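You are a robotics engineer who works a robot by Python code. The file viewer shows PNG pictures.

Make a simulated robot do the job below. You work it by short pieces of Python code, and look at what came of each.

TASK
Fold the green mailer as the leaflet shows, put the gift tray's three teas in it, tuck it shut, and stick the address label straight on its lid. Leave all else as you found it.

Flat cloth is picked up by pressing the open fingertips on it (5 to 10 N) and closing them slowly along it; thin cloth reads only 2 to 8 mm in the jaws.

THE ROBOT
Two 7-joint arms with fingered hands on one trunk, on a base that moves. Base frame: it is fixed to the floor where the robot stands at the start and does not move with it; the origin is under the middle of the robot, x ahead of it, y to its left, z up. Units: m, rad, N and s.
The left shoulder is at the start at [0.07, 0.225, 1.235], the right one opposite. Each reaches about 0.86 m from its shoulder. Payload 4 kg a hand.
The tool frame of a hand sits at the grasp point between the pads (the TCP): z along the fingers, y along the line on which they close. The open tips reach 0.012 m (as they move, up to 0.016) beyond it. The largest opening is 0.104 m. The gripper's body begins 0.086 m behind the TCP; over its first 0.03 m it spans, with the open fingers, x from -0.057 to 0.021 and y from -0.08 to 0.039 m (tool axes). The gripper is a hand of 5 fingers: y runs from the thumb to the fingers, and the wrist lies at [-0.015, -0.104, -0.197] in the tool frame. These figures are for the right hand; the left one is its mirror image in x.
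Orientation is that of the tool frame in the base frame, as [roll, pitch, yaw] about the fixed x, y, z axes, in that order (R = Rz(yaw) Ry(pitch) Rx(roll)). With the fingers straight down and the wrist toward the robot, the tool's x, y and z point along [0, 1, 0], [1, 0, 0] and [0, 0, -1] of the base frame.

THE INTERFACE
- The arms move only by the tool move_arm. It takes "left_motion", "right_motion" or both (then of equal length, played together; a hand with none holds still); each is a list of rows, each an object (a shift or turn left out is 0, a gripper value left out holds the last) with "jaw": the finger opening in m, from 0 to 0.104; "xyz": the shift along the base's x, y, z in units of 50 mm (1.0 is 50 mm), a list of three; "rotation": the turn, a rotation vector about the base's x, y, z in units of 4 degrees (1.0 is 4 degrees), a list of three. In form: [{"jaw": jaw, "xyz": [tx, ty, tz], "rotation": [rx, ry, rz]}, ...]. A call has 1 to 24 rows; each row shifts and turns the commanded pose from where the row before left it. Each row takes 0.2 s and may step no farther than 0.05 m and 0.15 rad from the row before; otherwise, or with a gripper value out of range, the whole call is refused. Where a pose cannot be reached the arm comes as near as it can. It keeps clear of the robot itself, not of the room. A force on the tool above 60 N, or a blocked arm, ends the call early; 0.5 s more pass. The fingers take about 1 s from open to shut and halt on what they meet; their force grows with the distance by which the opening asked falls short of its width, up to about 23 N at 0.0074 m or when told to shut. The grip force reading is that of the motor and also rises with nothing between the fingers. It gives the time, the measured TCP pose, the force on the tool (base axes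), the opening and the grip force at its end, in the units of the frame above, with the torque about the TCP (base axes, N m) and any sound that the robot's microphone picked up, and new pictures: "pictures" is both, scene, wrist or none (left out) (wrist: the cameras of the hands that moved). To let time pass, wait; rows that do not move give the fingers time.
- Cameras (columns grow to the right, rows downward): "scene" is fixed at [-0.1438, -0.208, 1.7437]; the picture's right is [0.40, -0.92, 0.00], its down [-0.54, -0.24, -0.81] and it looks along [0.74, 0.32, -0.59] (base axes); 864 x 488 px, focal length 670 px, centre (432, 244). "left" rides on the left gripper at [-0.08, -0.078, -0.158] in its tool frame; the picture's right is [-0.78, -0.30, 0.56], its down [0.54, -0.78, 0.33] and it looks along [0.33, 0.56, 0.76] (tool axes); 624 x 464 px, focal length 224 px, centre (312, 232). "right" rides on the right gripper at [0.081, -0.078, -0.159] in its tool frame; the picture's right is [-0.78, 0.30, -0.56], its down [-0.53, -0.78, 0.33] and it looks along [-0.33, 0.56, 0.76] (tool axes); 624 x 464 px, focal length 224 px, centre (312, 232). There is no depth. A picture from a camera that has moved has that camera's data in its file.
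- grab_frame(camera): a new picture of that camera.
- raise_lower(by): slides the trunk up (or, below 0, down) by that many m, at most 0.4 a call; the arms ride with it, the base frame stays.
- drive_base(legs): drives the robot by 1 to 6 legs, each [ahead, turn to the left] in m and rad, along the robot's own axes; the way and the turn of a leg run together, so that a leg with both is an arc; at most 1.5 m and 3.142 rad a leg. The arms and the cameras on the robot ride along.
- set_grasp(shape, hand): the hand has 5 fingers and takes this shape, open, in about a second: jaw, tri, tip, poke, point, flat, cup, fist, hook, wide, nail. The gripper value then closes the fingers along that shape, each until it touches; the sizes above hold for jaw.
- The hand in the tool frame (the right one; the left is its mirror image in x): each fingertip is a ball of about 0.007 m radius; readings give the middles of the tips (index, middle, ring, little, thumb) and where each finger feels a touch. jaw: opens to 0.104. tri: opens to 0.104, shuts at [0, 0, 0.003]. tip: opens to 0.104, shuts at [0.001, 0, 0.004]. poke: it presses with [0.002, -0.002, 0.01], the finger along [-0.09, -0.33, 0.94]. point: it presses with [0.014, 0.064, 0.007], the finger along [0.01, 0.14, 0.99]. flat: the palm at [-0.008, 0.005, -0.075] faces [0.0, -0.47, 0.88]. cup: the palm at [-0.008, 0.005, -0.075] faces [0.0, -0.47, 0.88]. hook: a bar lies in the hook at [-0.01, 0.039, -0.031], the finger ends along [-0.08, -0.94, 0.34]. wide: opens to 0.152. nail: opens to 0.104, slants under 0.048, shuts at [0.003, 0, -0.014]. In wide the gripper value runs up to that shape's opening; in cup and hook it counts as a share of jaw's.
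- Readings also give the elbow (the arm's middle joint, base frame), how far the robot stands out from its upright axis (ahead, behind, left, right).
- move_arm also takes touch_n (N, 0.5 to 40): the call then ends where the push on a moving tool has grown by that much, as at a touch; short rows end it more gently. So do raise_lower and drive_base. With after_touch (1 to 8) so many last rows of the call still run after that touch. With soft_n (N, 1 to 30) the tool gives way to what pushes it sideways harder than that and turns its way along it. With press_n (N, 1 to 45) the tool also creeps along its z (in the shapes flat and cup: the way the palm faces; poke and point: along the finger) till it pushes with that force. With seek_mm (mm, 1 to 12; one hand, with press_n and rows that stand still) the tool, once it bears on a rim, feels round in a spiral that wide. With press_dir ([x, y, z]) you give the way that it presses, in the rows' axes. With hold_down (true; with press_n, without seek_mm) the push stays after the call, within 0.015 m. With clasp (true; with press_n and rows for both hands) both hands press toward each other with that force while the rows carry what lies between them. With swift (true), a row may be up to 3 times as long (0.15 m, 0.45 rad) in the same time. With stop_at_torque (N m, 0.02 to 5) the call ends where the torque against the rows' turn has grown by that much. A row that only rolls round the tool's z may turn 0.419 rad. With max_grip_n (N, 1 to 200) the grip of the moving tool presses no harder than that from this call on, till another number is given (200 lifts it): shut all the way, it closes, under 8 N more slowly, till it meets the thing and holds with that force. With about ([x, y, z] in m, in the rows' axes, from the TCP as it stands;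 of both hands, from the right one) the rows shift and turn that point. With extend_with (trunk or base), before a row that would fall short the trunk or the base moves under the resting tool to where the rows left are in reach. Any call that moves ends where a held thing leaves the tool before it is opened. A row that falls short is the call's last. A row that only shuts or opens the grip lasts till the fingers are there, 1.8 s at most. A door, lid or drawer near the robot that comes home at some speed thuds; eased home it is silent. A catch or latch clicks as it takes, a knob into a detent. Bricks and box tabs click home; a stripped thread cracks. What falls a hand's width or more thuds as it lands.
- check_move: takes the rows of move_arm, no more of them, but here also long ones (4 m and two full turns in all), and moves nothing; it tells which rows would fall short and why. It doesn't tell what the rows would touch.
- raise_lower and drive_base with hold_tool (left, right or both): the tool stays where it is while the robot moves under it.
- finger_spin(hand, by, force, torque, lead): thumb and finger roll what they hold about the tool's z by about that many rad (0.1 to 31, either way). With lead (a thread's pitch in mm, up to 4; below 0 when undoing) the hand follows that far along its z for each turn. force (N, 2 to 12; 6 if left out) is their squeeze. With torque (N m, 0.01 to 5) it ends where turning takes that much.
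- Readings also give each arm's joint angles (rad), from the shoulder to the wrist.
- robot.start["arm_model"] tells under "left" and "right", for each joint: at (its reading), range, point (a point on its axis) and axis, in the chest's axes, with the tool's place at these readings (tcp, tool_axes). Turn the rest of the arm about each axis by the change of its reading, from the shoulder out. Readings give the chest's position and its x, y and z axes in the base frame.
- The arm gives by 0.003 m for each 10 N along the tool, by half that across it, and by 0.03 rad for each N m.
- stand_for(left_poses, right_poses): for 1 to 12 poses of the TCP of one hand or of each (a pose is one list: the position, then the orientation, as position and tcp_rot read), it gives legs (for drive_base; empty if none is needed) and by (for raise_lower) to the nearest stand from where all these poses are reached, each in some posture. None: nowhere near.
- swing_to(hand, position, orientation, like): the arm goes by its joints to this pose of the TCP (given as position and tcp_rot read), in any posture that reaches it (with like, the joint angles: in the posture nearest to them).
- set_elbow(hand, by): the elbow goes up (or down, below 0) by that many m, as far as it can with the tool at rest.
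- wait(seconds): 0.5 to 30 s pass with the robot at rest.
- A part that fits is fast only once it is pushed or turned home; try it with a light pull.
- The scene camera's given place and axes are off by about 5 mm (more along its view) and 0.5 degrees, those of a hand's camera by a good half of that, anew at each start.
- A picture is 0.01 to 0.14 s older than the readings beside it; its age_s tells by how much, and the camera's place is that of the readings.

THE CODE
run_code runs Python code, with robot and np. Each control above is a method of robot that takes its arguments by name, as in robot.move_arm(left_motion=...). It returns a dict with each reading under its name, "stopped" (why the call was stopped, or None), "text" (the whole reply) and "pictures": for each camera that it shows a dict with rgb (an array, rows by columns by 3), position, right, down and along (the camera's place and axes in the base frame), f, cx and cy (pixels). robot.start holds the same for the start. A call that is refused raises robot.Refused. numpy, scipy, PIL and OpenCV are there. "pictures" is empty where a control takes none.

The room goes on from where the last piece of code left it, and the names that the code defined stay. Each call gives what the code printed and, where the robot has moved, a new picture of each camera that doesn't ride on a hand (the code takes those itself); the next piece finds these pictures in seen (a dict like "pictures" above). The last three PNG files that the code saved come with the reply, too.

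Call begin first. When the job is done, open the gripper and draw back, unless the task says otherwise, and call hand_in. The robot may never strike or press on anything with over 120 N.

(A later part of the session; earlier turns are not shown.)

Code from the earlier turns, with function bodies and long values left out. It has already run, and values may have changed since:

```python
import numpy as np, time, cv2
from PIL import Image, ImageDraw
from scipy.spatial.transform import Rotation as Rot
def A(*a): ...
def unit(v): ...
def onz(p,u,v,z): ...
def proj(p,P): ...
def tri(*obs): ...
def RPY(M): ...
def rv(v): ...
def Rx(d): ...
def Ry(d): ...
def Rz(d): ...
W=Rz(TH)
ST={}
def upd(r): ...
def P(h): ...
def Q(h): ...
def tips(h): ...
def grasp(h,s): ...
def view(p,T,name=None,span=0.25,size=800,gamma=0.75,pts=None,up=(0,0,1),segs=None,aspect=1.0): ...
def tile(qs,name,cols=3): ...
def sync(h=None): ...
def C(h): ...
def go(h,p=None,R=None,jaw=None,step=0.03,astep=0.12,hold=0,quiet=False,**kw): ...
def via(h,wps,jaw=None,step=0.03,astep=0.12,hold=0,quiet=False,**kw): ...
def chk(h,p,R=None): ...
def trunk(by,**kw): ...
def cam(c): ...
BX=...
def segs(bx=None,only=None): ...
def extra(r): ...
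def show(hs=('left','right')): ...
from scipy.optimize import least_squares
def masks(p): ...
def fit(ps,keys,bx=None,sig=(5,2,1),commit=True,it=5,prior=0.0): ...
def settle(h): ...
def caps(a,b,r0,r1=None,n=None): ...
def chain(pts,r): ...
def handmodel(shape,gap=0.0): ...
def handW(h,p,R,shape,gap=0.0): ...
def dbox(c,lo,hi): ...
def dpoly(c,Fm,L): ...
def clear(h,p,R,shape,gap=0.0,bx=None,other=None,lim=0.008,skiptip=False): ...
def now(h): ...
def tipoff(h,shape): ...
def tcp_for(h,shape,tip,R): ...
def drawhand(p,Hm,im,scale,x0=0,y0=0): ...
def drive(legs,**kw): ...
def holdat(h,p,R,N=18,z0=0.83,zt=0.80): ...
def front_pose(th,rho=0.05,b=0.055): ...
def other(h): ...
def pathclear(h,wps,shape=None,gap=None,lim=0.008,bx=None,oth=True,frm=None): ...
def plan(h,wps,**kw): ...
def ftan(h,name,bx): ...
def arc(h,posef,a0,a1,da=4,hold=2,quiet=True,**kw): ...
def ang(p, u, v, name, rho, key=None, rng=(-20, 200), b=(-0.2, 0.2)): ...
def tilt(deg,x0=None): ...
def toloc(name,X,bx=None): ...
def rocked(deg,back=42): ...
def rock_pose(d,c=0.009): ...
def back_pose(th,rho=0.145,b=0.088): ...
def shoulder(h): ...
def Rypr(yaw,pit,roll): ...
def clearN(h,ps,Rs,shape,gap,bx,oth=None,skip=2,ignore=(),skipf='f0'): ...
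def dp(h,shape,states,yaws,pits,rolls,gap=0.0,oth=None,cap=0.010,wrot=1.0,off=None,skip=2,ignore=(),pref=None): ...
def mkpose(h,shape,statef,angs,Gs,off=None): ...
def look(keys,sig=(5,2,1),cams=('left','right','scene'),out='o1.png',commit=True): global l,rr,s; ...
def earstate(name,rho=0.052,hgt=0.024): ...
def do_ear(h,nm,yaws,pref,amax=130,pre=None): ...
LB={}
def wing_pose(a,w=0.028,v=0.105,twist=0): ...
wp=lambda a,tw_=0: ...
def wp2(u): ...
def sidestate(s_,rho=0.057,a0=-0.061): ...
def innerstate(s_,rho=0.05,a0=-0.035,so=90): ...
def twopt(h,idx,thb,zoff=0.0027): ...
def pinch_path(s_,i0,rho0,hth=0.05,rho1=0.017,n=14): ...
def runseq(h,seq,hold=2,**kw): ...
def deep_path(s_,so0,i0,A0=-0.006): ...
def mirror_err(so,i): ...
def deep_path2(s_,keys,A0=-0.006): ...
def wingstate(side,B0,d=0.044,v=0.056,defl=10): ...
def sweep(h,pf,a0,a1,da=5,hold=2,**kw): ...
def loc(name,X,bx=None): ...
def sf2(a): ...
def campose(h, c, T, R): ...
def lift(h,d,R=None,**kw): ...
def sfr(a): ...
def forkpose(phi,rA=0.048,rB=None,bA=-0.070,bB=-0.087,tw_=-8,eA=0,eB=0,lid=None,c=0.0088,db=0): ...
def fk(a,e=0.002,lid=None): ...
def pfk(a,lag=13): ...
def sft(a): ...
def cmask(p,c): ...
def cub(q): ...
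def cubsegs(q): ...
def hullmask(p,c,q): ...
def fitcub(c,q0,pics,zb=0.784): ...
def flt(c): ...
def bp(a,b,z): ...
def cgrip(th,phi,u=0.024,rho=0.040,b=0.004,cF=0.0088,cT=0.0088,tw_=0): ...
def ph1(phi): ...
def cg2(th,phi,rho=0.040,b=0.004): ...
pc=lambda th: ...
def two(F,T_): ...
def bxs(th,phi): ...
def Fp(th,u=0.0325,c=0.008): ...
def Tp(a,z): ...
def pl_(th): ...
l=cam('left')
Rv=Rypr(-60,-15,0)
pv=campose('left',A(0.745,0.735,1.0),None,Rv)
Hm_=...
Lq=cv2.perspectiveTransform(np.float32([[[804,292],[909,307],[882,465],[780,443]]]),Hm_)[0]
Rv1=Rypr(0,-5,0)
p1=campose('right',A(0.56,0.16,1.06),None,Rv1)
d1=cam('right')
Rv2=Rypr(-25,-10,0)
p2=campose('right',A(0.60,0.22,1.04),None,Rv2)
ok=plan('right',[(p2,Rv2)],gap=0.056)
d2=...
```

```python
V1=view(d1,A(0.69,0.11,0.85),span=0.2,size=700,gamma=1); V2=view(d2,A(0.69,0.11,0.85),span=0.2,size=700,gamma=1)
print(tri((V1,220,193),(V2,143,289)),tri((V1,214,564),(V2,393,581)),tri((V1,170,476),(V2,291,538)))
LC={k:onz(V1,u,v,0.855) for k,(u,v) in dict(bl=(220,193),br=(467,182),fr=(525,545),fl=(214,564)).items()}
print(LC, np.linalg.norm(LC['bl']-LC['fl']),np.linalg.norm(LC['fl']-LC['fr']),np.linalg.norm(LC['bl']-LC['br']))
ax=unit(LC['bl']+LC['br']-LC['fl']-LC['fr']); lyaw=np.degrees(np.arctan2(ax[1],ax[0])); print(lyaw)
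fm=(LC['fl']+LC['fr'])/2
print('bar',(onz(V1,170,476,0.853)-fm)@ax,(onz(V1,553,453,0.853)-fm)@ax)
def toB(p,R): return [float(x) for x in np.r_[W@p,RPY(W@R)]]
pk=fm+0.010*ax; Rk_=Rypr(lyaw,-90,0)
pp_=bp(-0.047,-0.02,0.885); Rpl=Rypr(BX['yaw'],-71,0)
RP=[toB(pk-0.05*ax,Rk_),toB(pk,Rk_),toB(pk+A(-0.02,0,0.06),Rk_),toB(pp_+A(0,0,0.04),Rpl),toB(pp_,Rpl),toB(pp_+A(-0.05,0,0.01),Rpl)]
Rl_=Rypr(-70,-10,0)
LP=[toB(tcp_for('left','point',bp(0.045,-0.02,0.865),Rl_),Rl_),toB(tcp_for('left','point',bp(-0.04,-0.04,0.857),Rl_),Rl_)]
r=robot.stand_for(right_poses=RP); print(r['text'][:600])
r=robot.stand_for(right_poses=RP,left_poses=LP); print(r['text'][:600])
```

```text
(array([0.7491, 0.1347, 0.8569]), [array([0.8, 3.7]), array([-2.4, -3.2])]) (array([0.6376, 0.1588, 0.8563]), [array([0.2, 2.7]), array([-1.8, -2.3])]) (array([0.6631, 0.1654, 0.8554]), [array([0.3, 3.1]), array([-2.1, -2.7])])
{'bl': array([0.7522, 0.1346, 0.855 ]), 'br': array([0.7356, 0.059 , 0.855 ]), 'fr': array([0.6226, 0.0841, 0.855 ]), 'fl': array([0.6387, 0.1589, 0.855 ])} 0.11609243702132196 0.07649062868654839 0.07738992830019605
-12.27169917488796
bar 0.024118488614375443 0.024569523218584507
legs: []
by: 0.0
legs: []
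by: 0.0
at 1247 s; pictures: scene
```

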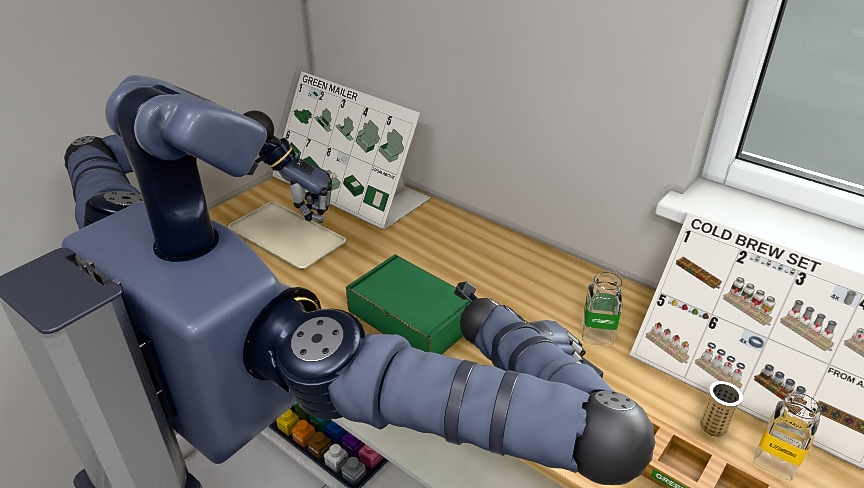

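```python
AM=robot.start['arm_model']; print({k:(v if k!='joints' else None) for k,v in AM['right'].items()} if isinstance(AM['right'],dict) else AM['right'])
print(AM['right'].keys() if isinstance(AM['right'],dict) else '')
```

```text
{'at': [0.40893, 0.04381, -0.37874, 2.23315, -0.05184, -1.99631, 0.35692], 'range': [[-1.15192, 2.96706], [-0.40143, 2.56563], [-2.56563, 2.56563], [0.03491, 2.51327], [-2.86234, 2.86234], [-2.00713, 2.00713], [-3.00197, 3.00197]], 'point': [[0.0698, -0.1551, 0.0001], [0.0698, -0.2251, 0.0001], [0.1092, -0.2295, -0.0907], [0.2181, -0.2321, -0.2953], [0.2779, -0.1967, -0.2218], [0.3692, -0.1297, -0.044], [0.4023, -0.1297, -0.0879]], 'axis': [[0.0, -1.0, -0.0001], [-0.9175, 0.0, -0.3978], [0.3974, -0.0437, -0.9166], [0.323, -0.9283, 0.1843], [0.433, 0.3181, 0.8434], [0.279, -0.937, 0.2101], [0.6019, 0.0002, -0.7985]], 'slides': [False, False, False, False, False, False, False], 'tcp': [0.4736, -0.1147, -0.2412], 'tool_axes': [[0.0, 1.0, 0.0002], [1.0, 0.0, 0.0001], [0.0001, 0.0002, -1.0]]}
dict_keys(['at', 'range', 'point', 'axis', 'slides', 'tcp', 'tool_axes'])
at 1247 s; pictures: none, as the robot has not moved
```

```python
def fkin(h,q):
    m=AM[h]; R=np.eye(3); t=np.zeros(3); pts=[]
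    for i in range(7):
        p0=np.array(m['point'][i]); pts.append(R@p0+t)
        Ri=rv(np.array(m['axis'][i])*(q[i]-m['at'][i])); t=R@(p0-Ri@p0)+t; R=R@Ri
    return R@np.array(m['tcp'])+t,R@np.array(m['tool_axes']).T,pts
def chest():
    r=ST['r']; return W.T@np.array(r['chest position']),W.T@np.array(r['chest axes']).T
def ikin(h,p,R,c,Rc,q0):
    rg=np.array(AM[h]['range']); mid=rg.mean(1); hw=(rg[:,1]-rg[:,0])/2
    pc_=Rc.T@(p-c); Rc_=Rc.T@R
    def res(q):
        pp2,R2,_=fkin(h,q); return np.r_[(pp2-pc_)*300,Rot.from_matrix(R2@Rc_.T).as_rotvec()*60,((q-mid)/hw)**3*0.5,(q-q0)*0.02]
    r_=least_squares(res,np.clip(q0,rg[:,0]+.01,rg[:,1]-.01),bounds=(rg[:,0],rg[:,1])); q=r_.x
    return q,np.linalg.norm(r_.fun[:6]),np.minimum(q-rg[:,0],rg[:,1]-q).min(),Rc@fkin(h,q)[2][3]+c
c0,Rc0=chest(); p_,R_,_=fkin('right',ST['right']['q']); print(c0,Rc0@p_+c0,P('right'))
poses=[(pk-0.05*ax,Rk_),(pk,Rk_),(pk+A(-0.02,0,0.06),Rk_),(pp_+A(0,0,0.04),Rpl),(pp_,Rpl),(pp_+A(-0.05,0,0.01),Rpl)]
for dx,dy,dz in ((0,0,0),(-0.13,0,-0.15),(-0.13,0,-0.25),(-0.2,0,-0.2),(-0.18,0,-0.3)):
    c=c0+A(dx,dy,dz); q=np.array([0.2,0.4,0,1.7,0,0.5,0]); out=[]
    for p,R in poses:
        q,e,mg,el=ikin('right',p,R,c,Rc0,q); out.append((round(e,2),round(mg,2)))
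        if len(out) in (2,5): print('   ',np.round(q,2),np.round(el,2))
    ql,e,mg,el=ikin('left',tcp_for('left','point',bp(0.045,-0.02,0.865),Rl_),Rl_,c,Rc0,ST['left']['q'])
    print((dx,dy,dz),out,'left',round(e,2),round(mg,2),np.round(ql,2),np.round(el,2))
```

```text
[0.2115 0.4343 1.1537] [0.6598 0.1043 0.8969] [0.6612 0.1031 0.8966]
    [-0.43  0.49 -0.27  1.76  0.81  1.14 -0.57] [0.18 0.06 0.88]
    [-0.02  0.19 -1.01  1.89  1.38  1.07 -1.56] [0.28 0.16 0.83]
(0, 0, 0) [(np.float64(0.0), np.float64(0.6)), (np.float64(0.0), np.float64(0.73)), (np.float64(0.0), np.float64(0.5)), (np.float64(0.0), np.float64(0.51)), (np.float64(0.0), np.float64(0.59)), (np.float64(0.0), np.float64(0.53))] left 0.0 0.82 [ 0.91  0.65 -1.04  1.69  1.39 -0.95 -0.43] [0.51 0.84 1.  ]
    [-0.06  0.51 -0.19  1.95  1.22  0.68 -0.96] [0.15 0.05 0.71]
    [ 0.52  0.16 -0.97  1.93  2.01  1.12 -1.96] [0.32 0.17 0.72]
(-0.13, 0, -0.15) [(np.float64(0.0), np.float64(0.42)), (np.float64(0.0), np.float64(0.57)), (np.float64(0.0), np.float64(0.37)), (np.float64(0.0), np.float64(0.53)), (np.float64(0.0), np.float64(0.56)), (np.float64(0.0), np.float64(0.43))] left 0.0 0.8 [ 1.35  0.4  -1.03  1.1   1.66 -1.2  -0.65] [0.46 0.77 0.95]
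    [ 0.05  0.55 -0.13  2.16 -1.4  -0.57  1.68] [0.18 0.04 0.62]
    [ 0.75  0.13 -0.94  2.03 -0.87 -1.27  0.95] [0.38 0.18 0.67]
(-0.13, 0, -0.25) [(np.float64(0.0), np.float64(0.2)), (np.float64(0.0), np.float64(0.35)), (np.float64(0.0), np.float64(0.21)), (np.float64(0.0), np.float64(0.47)), (np.float64(0.0), np.float64(0.48)), (np.float64(0.0), np.float64(0.33))] left 0.0 0.7 [ 1.56  0.37 -1.07  1.    1.75 -1.31 -0.61] [0.47 0.76 0.91]
    [ 0.19  0.43 -0.18  1.83  1.35  0.53 -1.1 ] [0.16 0.07 0.66]
    [ 0.75  0.14 -0.93  1.76  2.2   1.09 -1.96] [0.31 0.18 0.72]
(-0.2, 0, -0.2) [(np.float64(0.0), np.float64(0.51)), (np.float64(0.0), np.float64(0.68)), (np.float64(0.0), np.float64(0.51)), (np.float64(0.0), np.float64(0.54)), (np.float64(0.0), np.float64(0.54)), (np.float64(0.0), np.float64(0.55))] left 0.09 0.2 [ 1.61  0.03 -0.82  0.23  1.56 -1.36 -1.07] [0.41 0.65 0.98]
    [ 0.29  0.47 -0.12  2.06 -1.13 -0.47  1.38] [0.2  0.06 0.58]
    [ 0.98  0.15 -0.94  1.89 -0.69 -1.29  1.01] [0.38 0.18 0.68]
(-0.18, 0, -0.3) [(np.float64(0.0), np.float64(0.28)), (np.float64(0.0), np.float64(0.46)), (np.float64(0.0), np.float64(0.34)), (np.float64(0.0), np.float64(0.54)), (np.float64(0.0), np.float64(0.55)), (np.float64(0.0), np.float64(0.46))] left 0.1 0.19 [ 1.78  0.02 -0.86  0.22  1.6  -1.47 -0.97] [0.42 0.65 0.94]
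at 1247 s; pictures: none, as the robot has not moved
```

```python
r=go('right',A(0.65,0.13,0.925),Rypr(-15,-10,0),quiet=True)
r=drive([[-0.10,0]],hold_tool='both')
r=trunk(-0.08,hold_tool='both'); show(); print(shoulder('right'),ST['right']['q'],ST['right']['el'])
def TIPg(g): return g
pre=pk-0.07*ax
wps=[(A(0.60,0.13,0.93),Rypr(-12,-30,0)),(A(0.565,0.135,0.91),Rypr(-12,-60,0)),(pre+A(-0.01,0,0.02),Rypr(lyaw,-85,0)),(pre,Rk_)]
ok=plan('right',wps,gap=0.04)
print(chk('right',wps+[(pk,Rk_),(pk+A(-0.02,0,0.06),Rk_),(pp_+A(0,0,0.04),Rpl),(pp_,Rpl),(pp_+A(-0.05,0,0.01),Rpl)]))
```

```text
robot [0.1142 0.4333] -0.2 None
L p [0.6807 0.6807 0.9516] rv [ -0.1  -0.  -59.5] F [0.6 0.2 0.2] gap 0.0 g 0.0 
R p [0.6511 0.1323 0.9269] rv [ -1.4 -10.1 -15. ] F [-0.3  0.   0.7] gap 0.0562 g 0.2 
[0.1812 0.2097 1.0749] [ 2.03   1.152 -2.011  2.155  0.899 -1.234  1.405] [ 0.3182 -0.0859  1.1328]
clear: {} | right hand would fall short: row 2, 3, 4 (row 2: joint 4 at its end (1 is at the shoulder); short by 0.04 m and 0.524 rad; another posture of the arm reaches the last pose; with extend_with the robot looks for a place from which the rows are in reach)
right hand would fall short: row 2, 3, 4 (row 2: joint 4 at its end (1 is at the shoulder); short by 0.04 m and 0.524 rad; another posture of the arm reaches the last pose; with extend_with the robot looks for a place from which the rows are in reach)
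at 1252 s; pictures: scene
```

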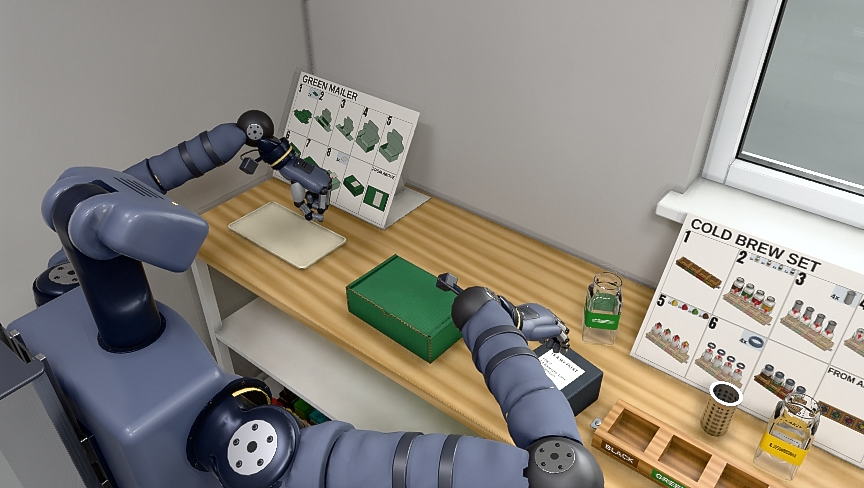

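```python
r=drive([[-0.12,0]],hold_tool='right')
r=upd(robot.set_elbow(hand='right',by=-0.2)); sync(); show(); print(shoulder('right'),ST['right']['q'],ST['right']['el'])
ok=plan('right',wps,gap=0.04)
```

```text
robot [-0.0061  0.4348] -0.4 None
L p [0.56   0.6819 0.9508] rv [ -0.1  -0.  -59.5] F [-0.2  0.   0.4] gap 0.0 g 0.1 
R p [0.6507 0.1322 0.9243] rv [ -1.4  -9.9 -15. ] F [ 0.4  0.1 -0.2] gap 0.0562 g 0.1 
[0.0608 0.2107 1.0747] [ 0.998  0.693 -0.623  1.677  0.518 -1.541  0.735] [0.289  0.0068 0.9466]
clear: {} | every row is in reach
at 1258 s; pictures: scene
```

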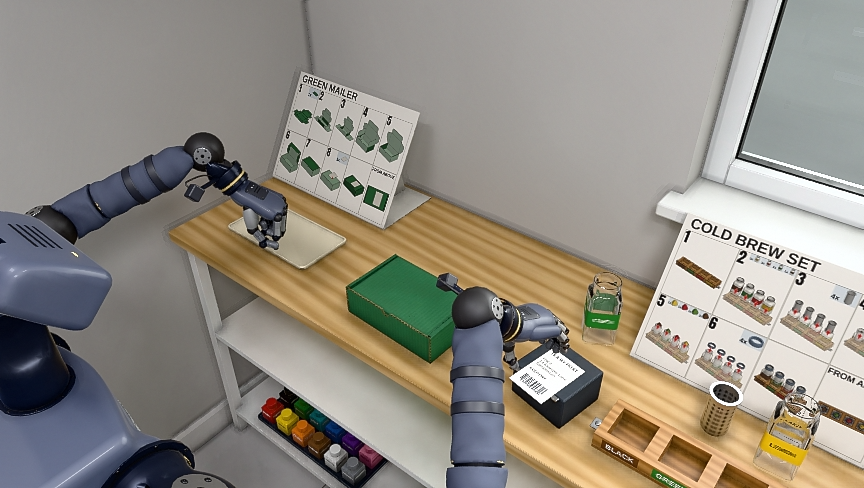

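```python
r=via('right',wps[:2],step=0.025,astep=0.1)
r=grasp('right','tri'); sync('right')
r=via('right',wps[2:],jaw=0.03,step=0.025,astep=0.1,hold=2)
print(ST['right']['q'],ST['right']['el']); print(np.round(tips('right'),4))
rr=cam('right'); s=cam('scene')
LS=[(LC[a],LC[b]) for a,b in (('fl','fr'),('fr','br'),('br','bl'),('bl','fl'))]
tile([view(rr,fm,span=0.2,size=650,segs=LS),view(s,fm,span=0.25,size=650,segs=LS)],'t.png',2)
print(chk('right',[(pk,Rk_),(pk+A(-0.02,0,0.06),Rk_),(pp_+A(0,0,0.04),Rpl),(pp_,Rpl),(pp_+A(-0.05,0,0.01),Rpl)]))
```

```text
R p [0.5648 0.1362 0.9113] rv [ -6.4 -60.  -11.1] F [-1.1 -0.1 -0.1] gap 0.0562 g 0.0 
R p [0.5743 0.1334 0.8555] rv [ -9.8 -89.5  -9.3] F [-0.   0.4 -0.1] gap 0.029 g 0.1 
[ 0.148  0.698 -0.641  1.695 -1.806 -1.089  2.241] [0.1164 0.0068 0.8175]
[[0.5806 0.1406 0.8773]
 [0.576  0.1237 0.8766]
 [0.5147 0.1206 0.8496]
 [0.5064 0.1108 0.8472]
 [0.5767 0.1325 0.833 ]]
every row is in reach
at 1263 s; pictures: scene, t.png
```

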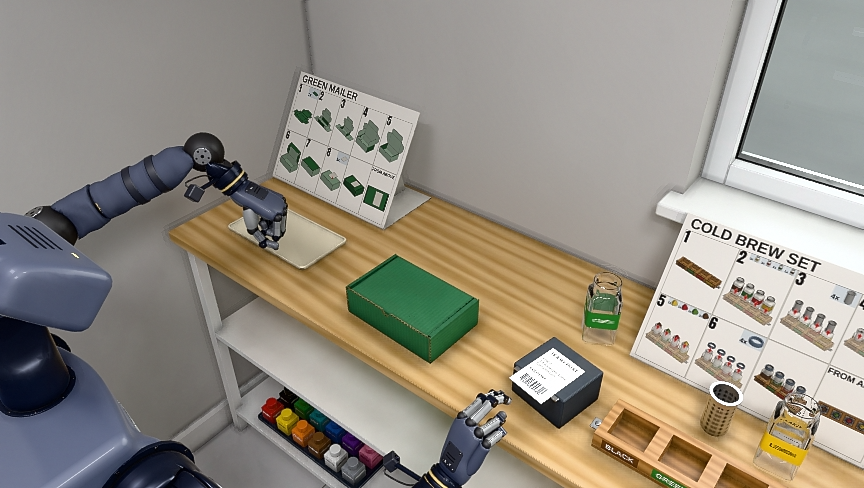

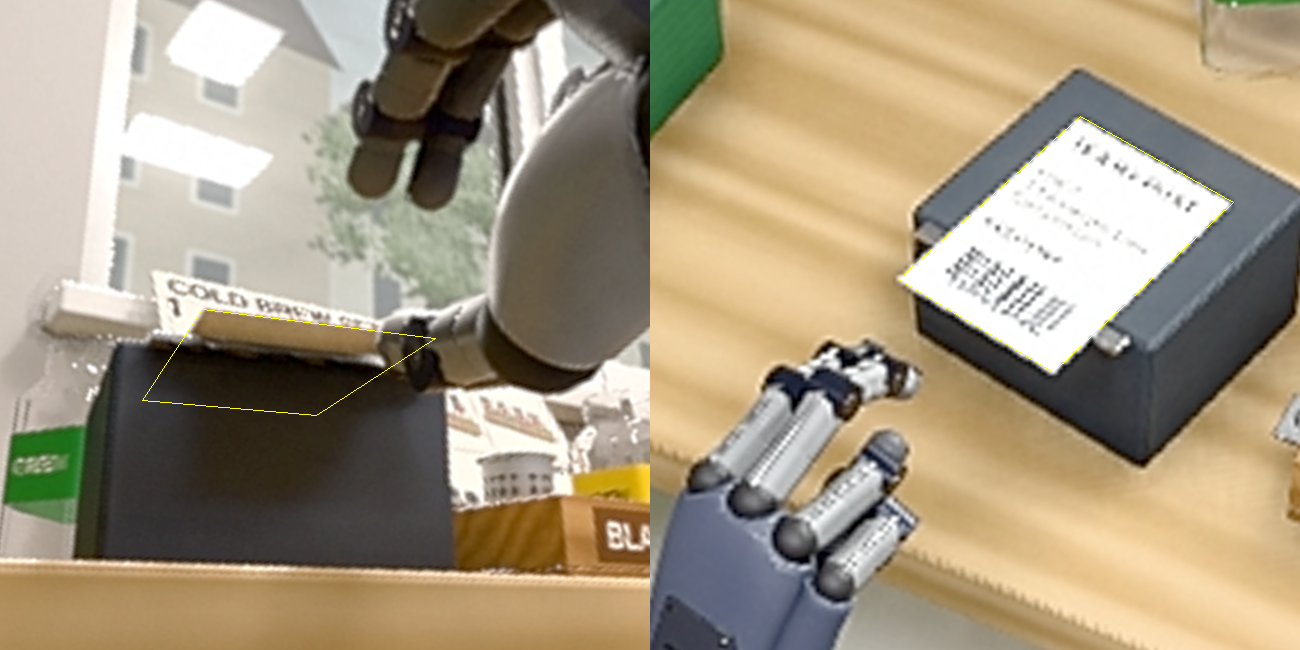

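```python
r=drive([[0.10,0]],hold_tool='right'); show(); print(ST['right']['q'],ST['right']['el'])
pk=fm+0.009*ax; pk[2]=0.8553
t_=chk('right',[(pk,Rk_),(pk+A(-0.02,0,0.06),Rk_),(pp_+A(0,0,0.04),Rpl),(pp_,Rpl),(pp_+A(-0.05,0,0.01),Rpl)]); print(t_)
if 'every row' in t_:
    r=go('right',pk-0.03*ax,Rk_,step=0.015,hold=1)
    r=go('right',pk,Rk_,step=0.006,hold=2)
    tp=tips('right'); print([(round((t-fm)@ax,4),round(np.cross(ax,t-fm)[2],4),round(t[2],4)) for t in tp])
    rr=cam('right'); s=cam('scene')
    tile([view(rr,fm,span=0.12,size=650,segs=LS),view(s,fm,span=0.2,size=650,segs=LS)],'t.png',2)
```

```text
robot [0.0913 0.4316] -0.2 None
L p [0.6594 0.682  0.9507] rv [ -0.1  -0.  -59.5] F [-0.   0.5  0.2] gap 0.0 g 0.1 
R p [0.5713 0.1332 0.855 ] rv [ -9.6 -89.5  -9.2] F [0.5 0.1 0. ] gap 0.0293 g 0.1 
[-0.134  0.833 -0.616  1.957 -1.836 -1.241  2.178] [ 0.142  -0.0255  0.8409]
every row is in reach
R p [0.6105 0.1257 0.8563] rv [ -9.7 -89.5  -9.2] F [-0.2  0.7 -0.1] gap 0.0293 g 0.0 
R p [0.6391 0.1198 0.8544] rv [ -9.6 -89.6  -9.3] F [-0.3 -0.8 -0.5] gap 0.0293 g 0.1 
[(np.float64(0.0132), np.float64(0.0085), np.float64(0.8763)), (np.float64(0.0123), np.float64(-0.009), np.float64(0.8755)), (np.float64(-0.0468), np.float64(-0.0251), np.float64(0.8483)), (np.float64(-0.0529), np.float64(-0.0364), np.float64(0.8459)), (np.float64(0.0112), np.float64(-0.0002), np.float64(0.8319))]
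at 1268 s; pictures: scene, t.png
```

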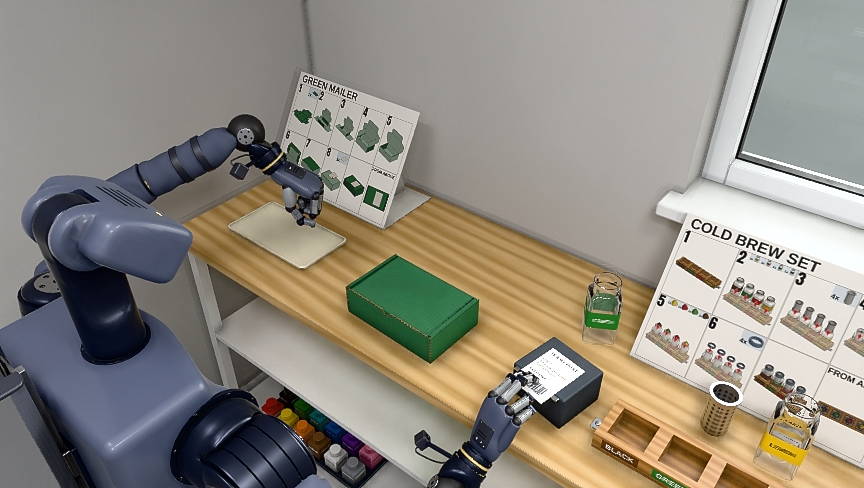

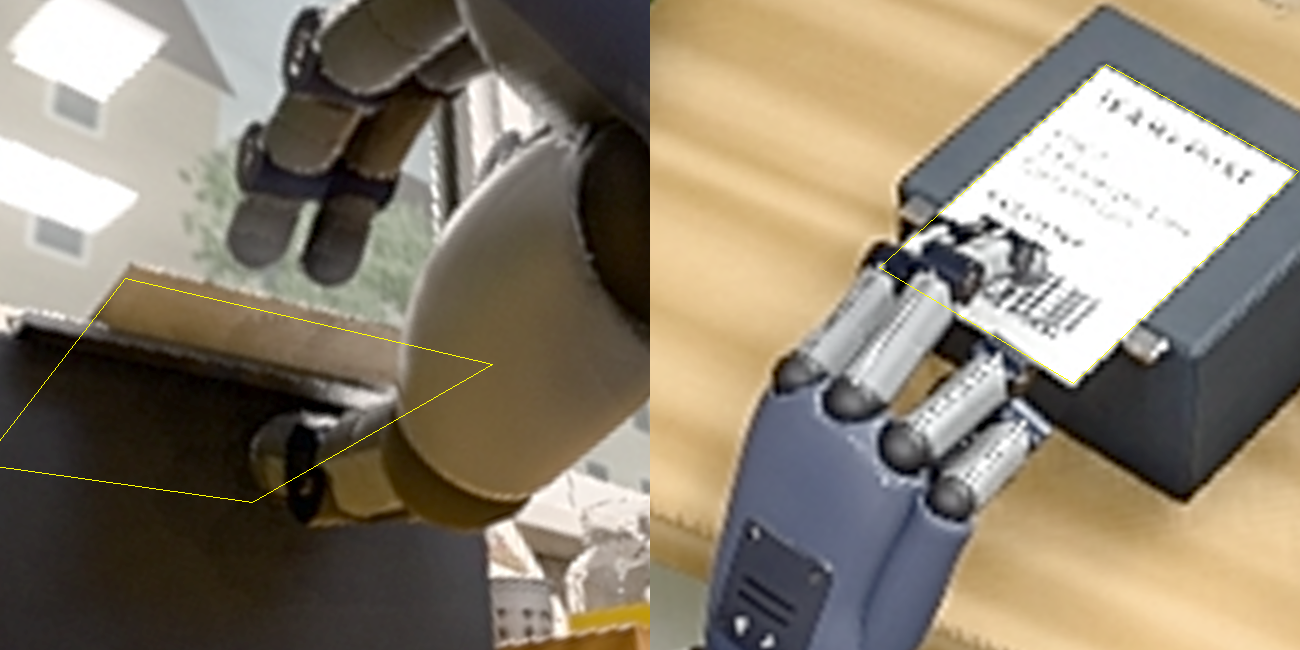

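```python
r=go('right',pk+A(0,0,0.0015),Rk_,hold=1,quiet=True)
r=go('right',jaw=0.0,hold=3,max_grip_n=8); print(extra(r))
tp=tips('right'); print([(round((t-fm)@ax,4),round(np.cross(ax,t-fm)[2],4),round(t[2],4)) for t in tp])
rr=cam('right'); s=cam('scene')
tile([view(rr,fm,span=0.12,size=650,segs=LS),view(s,fm+0.04*ax,span=0.2,size=650,segs=LS)],'t.png',2)
```

```text
R p [0.6395 0.12   0.8555] rv [ -9.9 -89.5  -9.3] F [ 0.1  0.3 -0.7] gap 0.0 g 8.2 {'idx': [0.6455, 0.1278, 0.8557], 'mid': [0.6419, 0.1115, 0.8572], 'thumb': [0.6423, 0.1186, 0.8554]}

[(np.float64(0.0134), np.float64(0.0097), np.float64(0.8615)), (np.float64(0.0128), np.float64(-0.0086), np.float64(0.8612)), (np.float64(-0.0512), np.float64(-0.0247), np.float64(0.8492)), (np.float64(-0.0578), np.float64(-0.0358), np.float64(0.8474)), (np.float64(0.012), np.float64(0.0007), np.float64(0.8505))]
at 1271 s; pictures: scene, t.png
```

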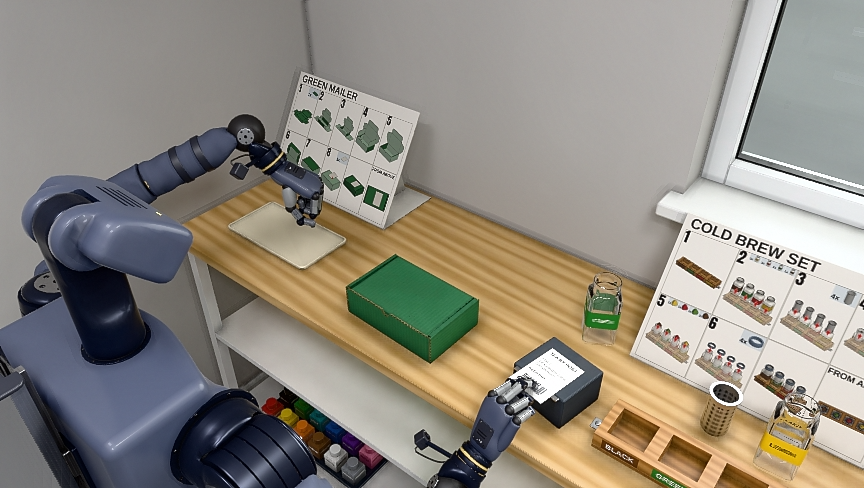

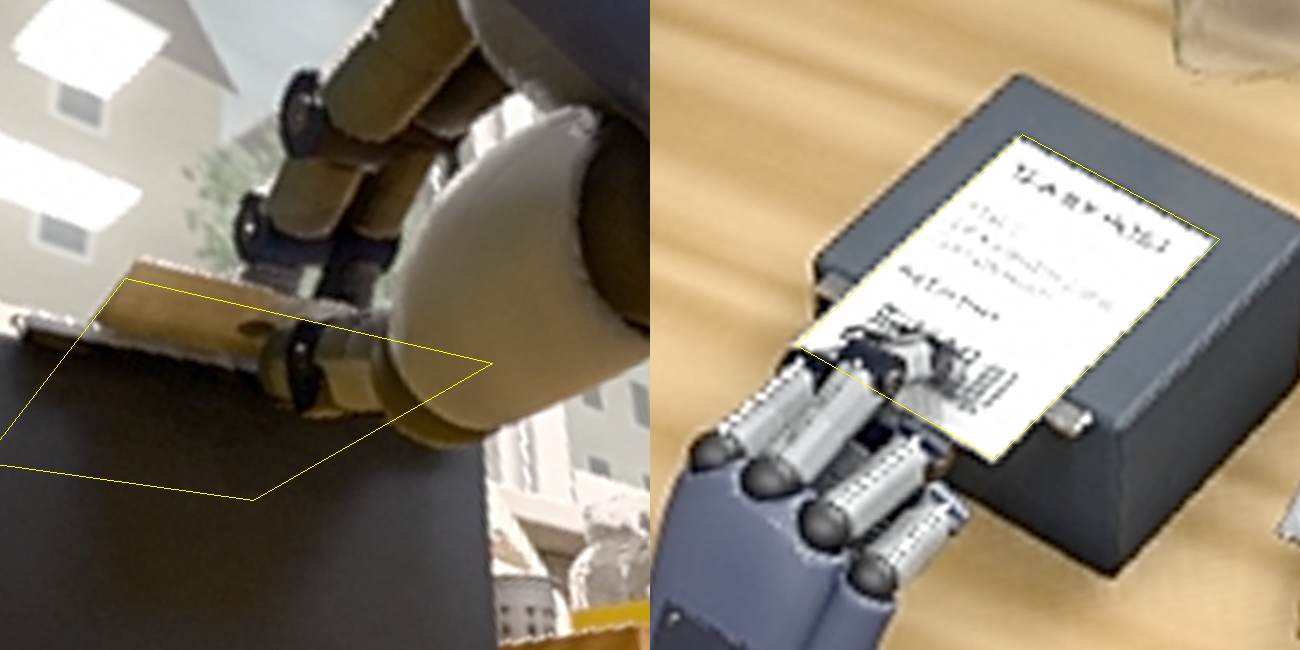

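```python
pg=P('right'); Rg=Q('right')
r=go('right',C('right')-0.012*ax+A(0,0,0.010),Rk_,step=0.003,touch_n=5,hold=2); print(extra(r))
rr=cam('right'); s=cam('scene')
def Lnow(): 
    M=Q('right')@Rg.T; return {k:P('right')+M@(v+A(0,0,0.001)-pg) for k,v in LC.items()}
def lsegs(L): return [(L[a],L[b]) for a,b in (('fl','fr'),('fr','br'),('br','bl'),('bl','fl'))]
tile([view(rr,fm,span=0.14,size=650,segs=lsegs(Lnow())),view(s,fm+0.04*ax,span=0.2,size=650,segs=lsegs(Lnow()))],'t.png',2)
```

```text
R p [0.6282 0.1225 0.8662] rv [ -9.8 -89.4  -9.3] F [-0.1 -0.2  0.1] gap 0.0 g 8.5 {'idx': [0.6342, 0.1302, 0.8672], 'mid': [0.6293, 0.1127, 0.8668], 'thumb': [0.6311, 0.1222, 0.8661]}
at 1273 s; pictures: scene, t.png
```

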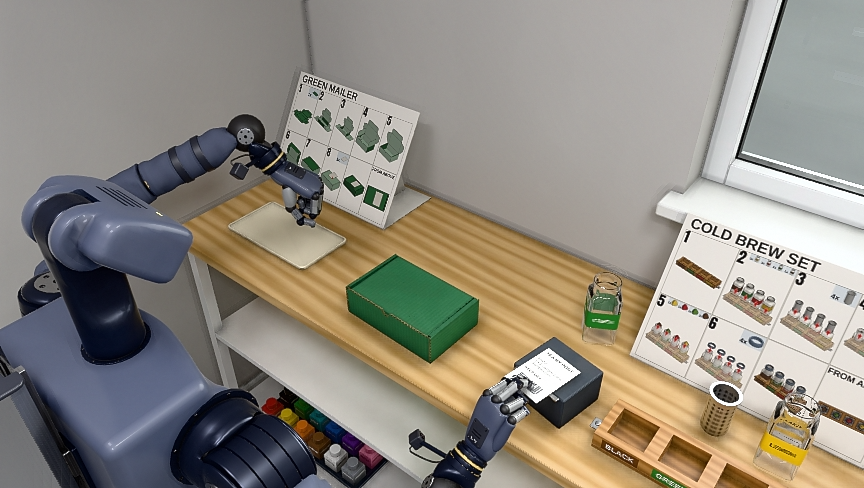

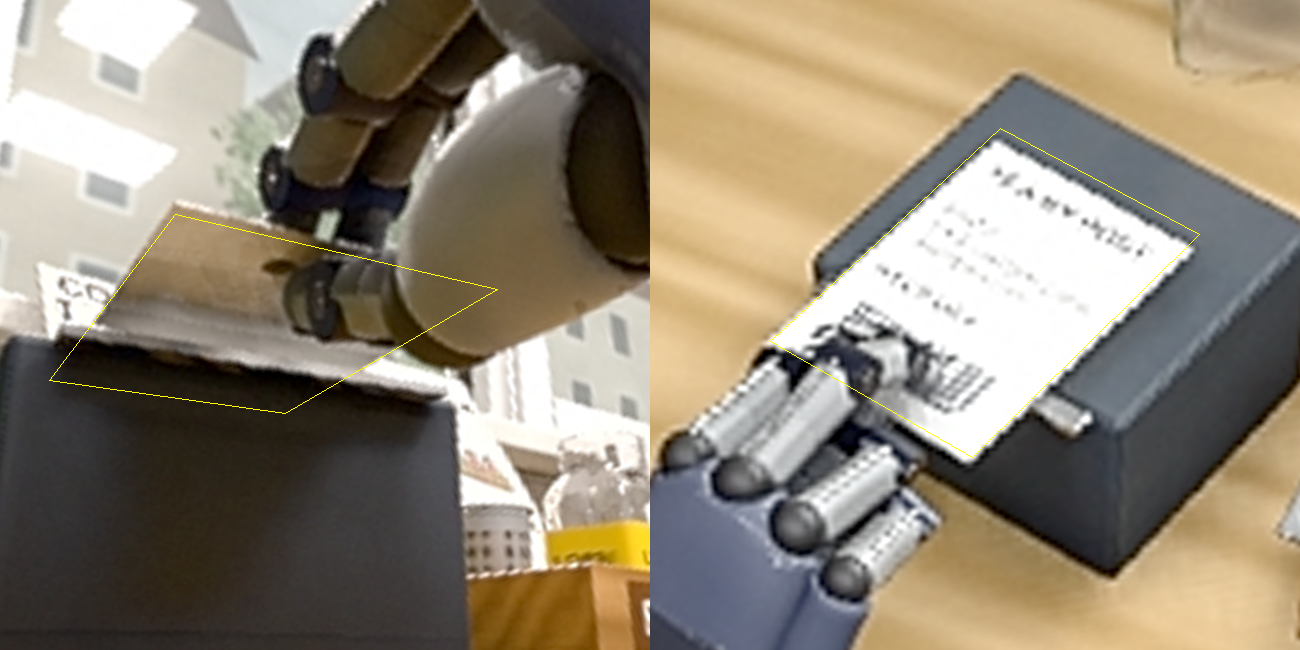

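```python
r=go('right',C('right')-0.025*ax+A(0,0,0.06),Rk_,step=0.008,hold=3); print(extra(r))
rr=cam('right'); s=cam('scene')
Lc=Lnow(); cen=np.mean(list(Lc.values()),0)
tile([view(rr,cen,span=0.16,size=700,segs=lsegs(Lc)),view(s,cen,span=0.2,size=700,segs=lsegs(Lc))],'t.png',2)
```

```text
R p [0.6023 0.1285 0.9256] rv [ -9.5 -89.7  -9.5] F [ 0.   0.3 -0.3] gap 0.0 g 7.5 {'idx': [0.6078, 0.1359, 0.9274], 'mid': [0.6033, 0.1186, 0.9267], 'thumb': [0.6052, 0.1277, 0.9258]}
at 1275 s; pictures: scene, t.png
```

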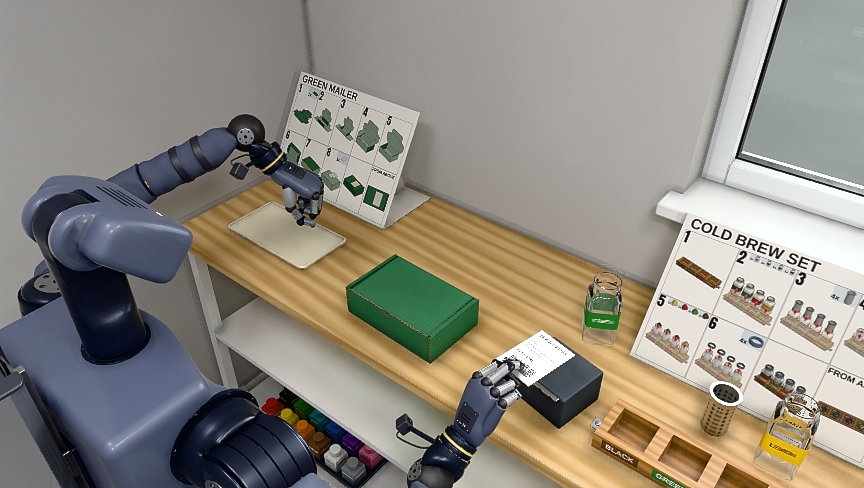

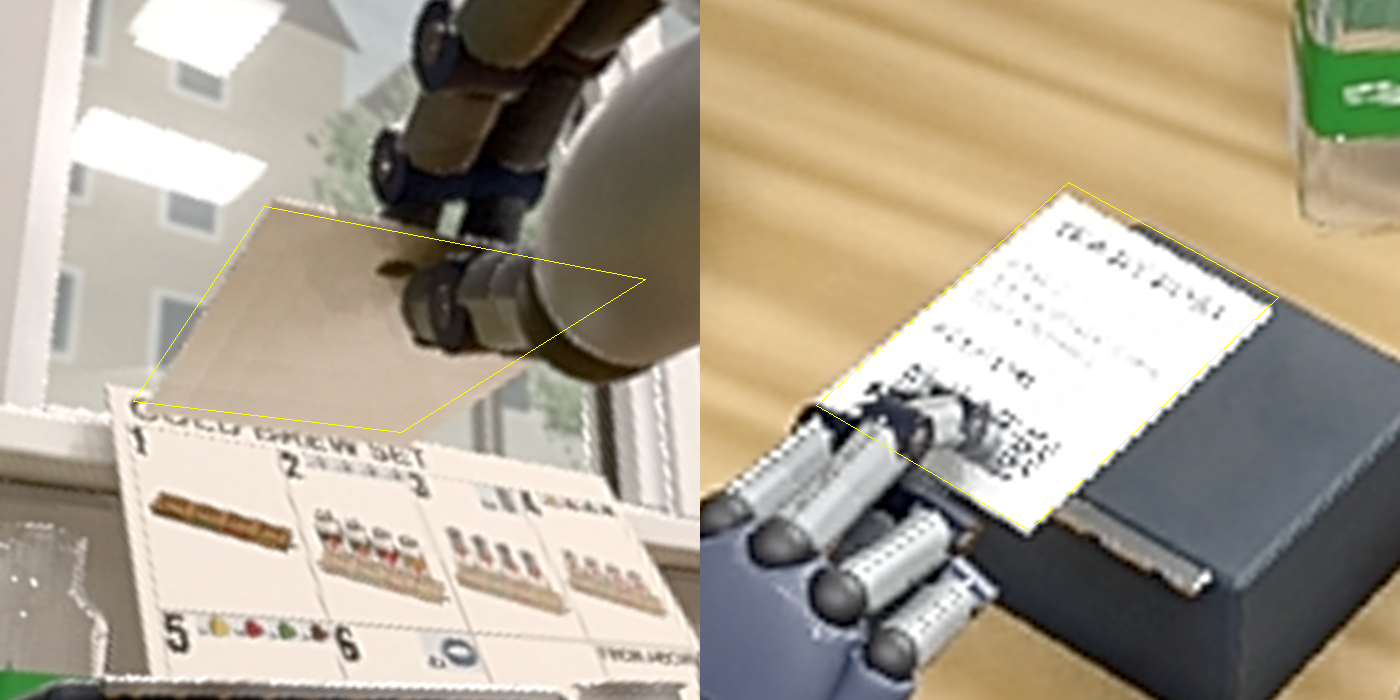

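```python
LT={k:Rg.T@(v+A(0,0,0.001)-pg) for k,v in LC.items()}  # label corners in the tool frame
# droop and roll seen in the pictures
Rd=Rx(2.0); LT={k:Rd@(v-A(0,0,0.003))+A(0,0,0.003) for k,v in LT.items()}; print(LT)
def Lnow(): return {k:P('right')+Q('right')@v for k,v in LT.items()}
def labframe(L):
    x=unit(L['bl']+L['br']-L['fl']-L['fr']); y=L['bl']+L['fl']-L['br']-L['fr']; y=unit(y-(y@x)*x)
    return (L['bl']+L['br'])/2,np.c_[x,y,np.cross(x,y)]
def placepose(alpha,h,a=0.058,b=-0.020,zl=0.8503):
    o,M=labframe(LT); Mw=Rz(BX['yaw'])@Ry(alpha); R=Mw@M.T
    return bp(a,b,zl+h)-R@o,R
ph_,Rh_=placepose(19,0.035); print(ph_,Rh_[:,2])
wps=[(A(0.60,0.20,0.935),Rypr(-8,-85,0)),(ph_+A(-0.02,0,0.015),Rh_),(ph_,Rh_)]
ok=plan('right',wps,gap=0.0)
print(flt(clear('right',*placepose(19,0),'tri',0.0,lim=0.015)))
if ok[1] and not ok[0]:
    r=via('right',wps,step=0.015,astep=0.05,hold=2)
    r=grasp('left','point'); sync('left')
    Rl_=Rypr(-75,-5,0); plv=tcp_for('left','point',bp(0.075,0.02,0.93),Rl_)
    print(clear('left',plv,Rl_,'point',other=now('right'),lim=0.03))
    ok=plan('left',[(plv,Rl_)],shape='point')
    if ok[1]: r=go('left',plv,Rl_,hold=2)
    look(['x','y','yaw'],sig=(3,1),out=None,cams=('left','scene'))
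    Lc=Lnow(); cen=np.mean(list(Lc.values()),0)
    tile([view(p,cen,span=0.2,size=600,segs=lsegs(Lc)+segs(only=['lid','front','ml','mr'])) for p in (l,rr,s)],'t.png',3)
```

```text
{'bl': array([ 0.038 , -0.0026,  0.1071]), 'br': array([-0.0394, -0.0032,  0.1068]), 'fr': array([-0.0387,  0.0006, -0.0089]), 'fl': array([ 0.0378,  0.0012, -0.009 ])}
[0.6704 0.4289 0.9195] [ 0.9542 -0.0532 -0.2945]
clear: {} | every row is in reach
{'th/front': 11, 'th/lid': 12, 'th/tuck': 12}
R p [0.6701 0.4306 0.9192] rv [ -2.2 -72.5  -2.3] F [ 0.6 -0.6  0.9] gap 0.0 g 7.8 {'idx': [0.6743, 0.4381, 0.9186], 'mid': [0.6725, 0.4218, 0.918], 'thumb': [0.6725, 0.4292, 0.918]}
{}
clear: {} | every row is in reach
L p [0.788  0.5237 0.9258] rv [ -3.3  -4.  -74.8] F [-0.   0.4 -0.1] gap 0.0 g 0.0 
fit {'x': 0.7155, 'y': 0.4472, 'yaw': -3.3} cost 1367.3 info [13.57  7.04  4.51]
at 1285 s; pictures: scene, t.png
```

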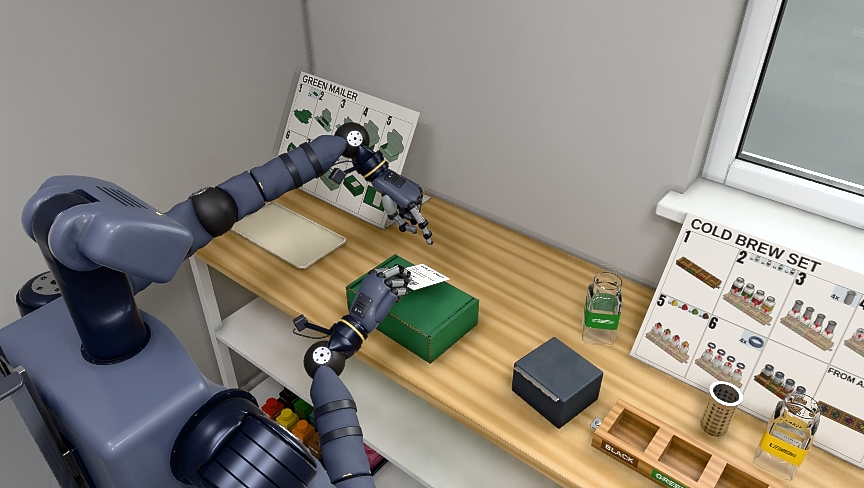

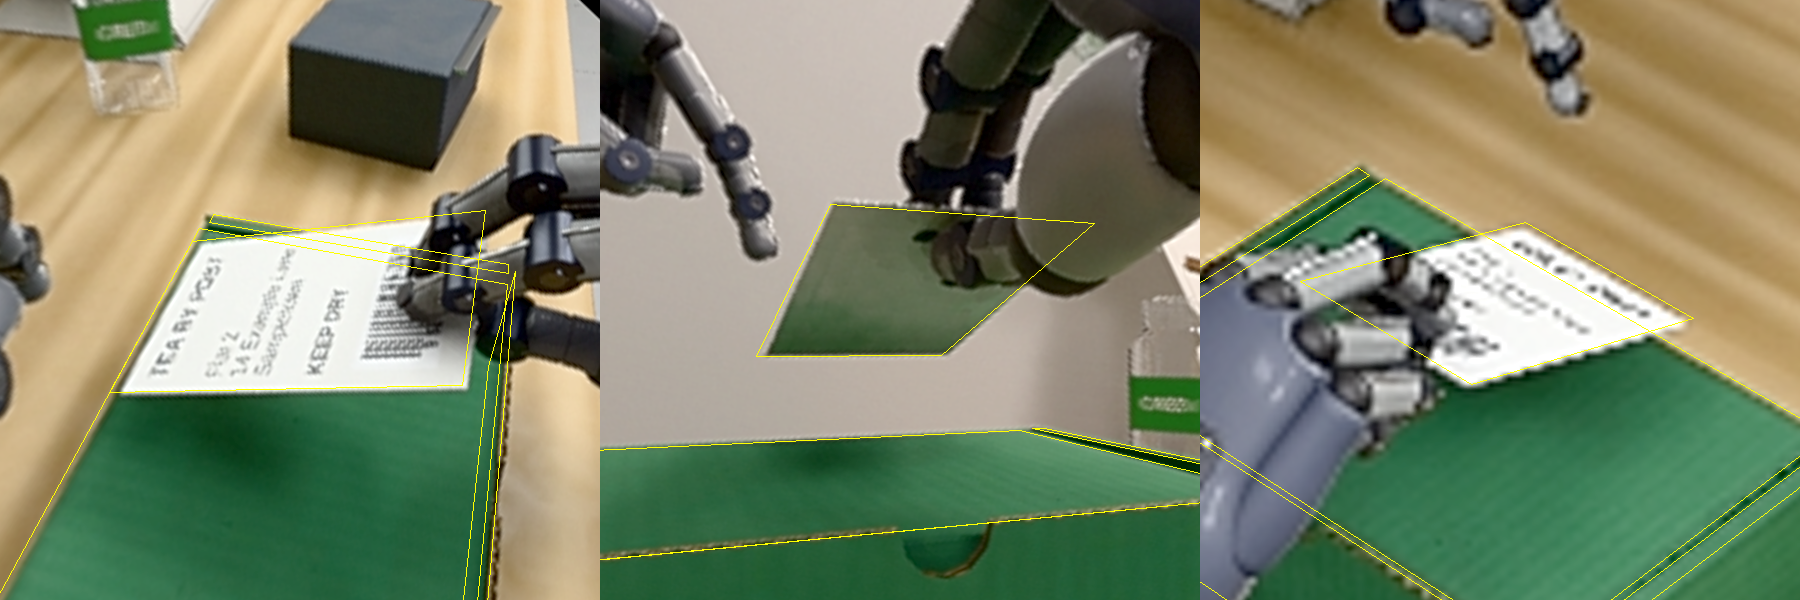

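```python
VV=[view(p,cen,span=0.2,size=600) for p in (l,rr,s)]
obs=[(0,'bl',120,395),(0,'br',201,241),(0,'fl',466,391),(1,'bl',168,355),(1,'br',347,353),(1,'fl',232,202),(2,'bl',328,226),(2,'br',494,323),(2,'fr',270,387)]
L0={'bl':A(0.058,0.0383,0),'br':A(0.058,-0.0383,0),'fl':A(-0.058,0.0383,0),'fr':A(-0.058,-0.0383,0)}
o,M=labframe(Lc)
def lab(v): return {k:cen+v[:3]+rv(v[3:6])@M@x for k,x in L0.items()}
def res(v):
    Lx=lab(v); sh=v[6:].reshape(3,2)
    return np.r_[np.concatenate([proj(VV[i],Lx[k])+sh[i]-A(u,w) for i,k,u,w in obs]),v[6:]*0.4]
r_=least_squares(res,np.zeros(12),x_scale=[.001]*3+[.01]*3+[1]*6); print(np.round(r_.x[:3],4),np.round(np.degrees(r_.x[3:6]),2),np.round(r_.x[6:],1),np.round(r_.fun,1))
Lf=lab(r_.x); LT={k:Q('right').T@(v-P('right')) for k,v in Lf.items()}; print(LT)
print(flt(clear('right',*placepose(16,0),'tri',0.0,lim=0.015)))
r=go('right',*placepose(16,0.007),step=0.006,astep=0.03,hold=3)
look(None,out=None)
Lc=Lnow(); cen=np.mean(list(Lc.values()),0)
tile([view(p,cen,span=0.2,size=600,segs=lsegs(Lc)+segs(only=['lid','front','ml','mr'])) for p in (l,rr,s)],'t.png',3)
```

```text
[-0.001  -0.0006 -0.0005] [-0.53  0.29 -0.66] [ 4.   2.3  3.2 -3.8  0.8 -0.3] [-1.6 -2.7 -0.5  2.8  1.5 -0.5 -2.9  0.3  1.5 -0.4  0.9  0.7  1.3  2.  -0.  -0.6 -1.4 -1.3  1.6  0.9  1.3 -1.5  0.3 -0.1]
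{'bl': array([ 0.0362, -0.0039,  0.1068]), 'br': array([-0.0404, -0.004 ,  0.1056]), 'fl': array([ 0.0379,  0.0004, -0.0091]), 'fr': array([-0.0386,  0.0003, -0.0103])}
{'th/front': 4, 'th/lid': 6, 'th/tuck': 6}
R p [0.6701 0.4309 0.8865] rv [ -1.4 -75.6  -2.1] F [0.5 1.  0.3] gap 0.0 g 8.3 {'idx': [0.6741, 0.4383, 0.8863], 'mid': [0.6723, 0.4221, 0.886], 'thumb': [0.6731, 0.4295, 0.8854]}
at 1286 s; pictures: scene, t.png
```

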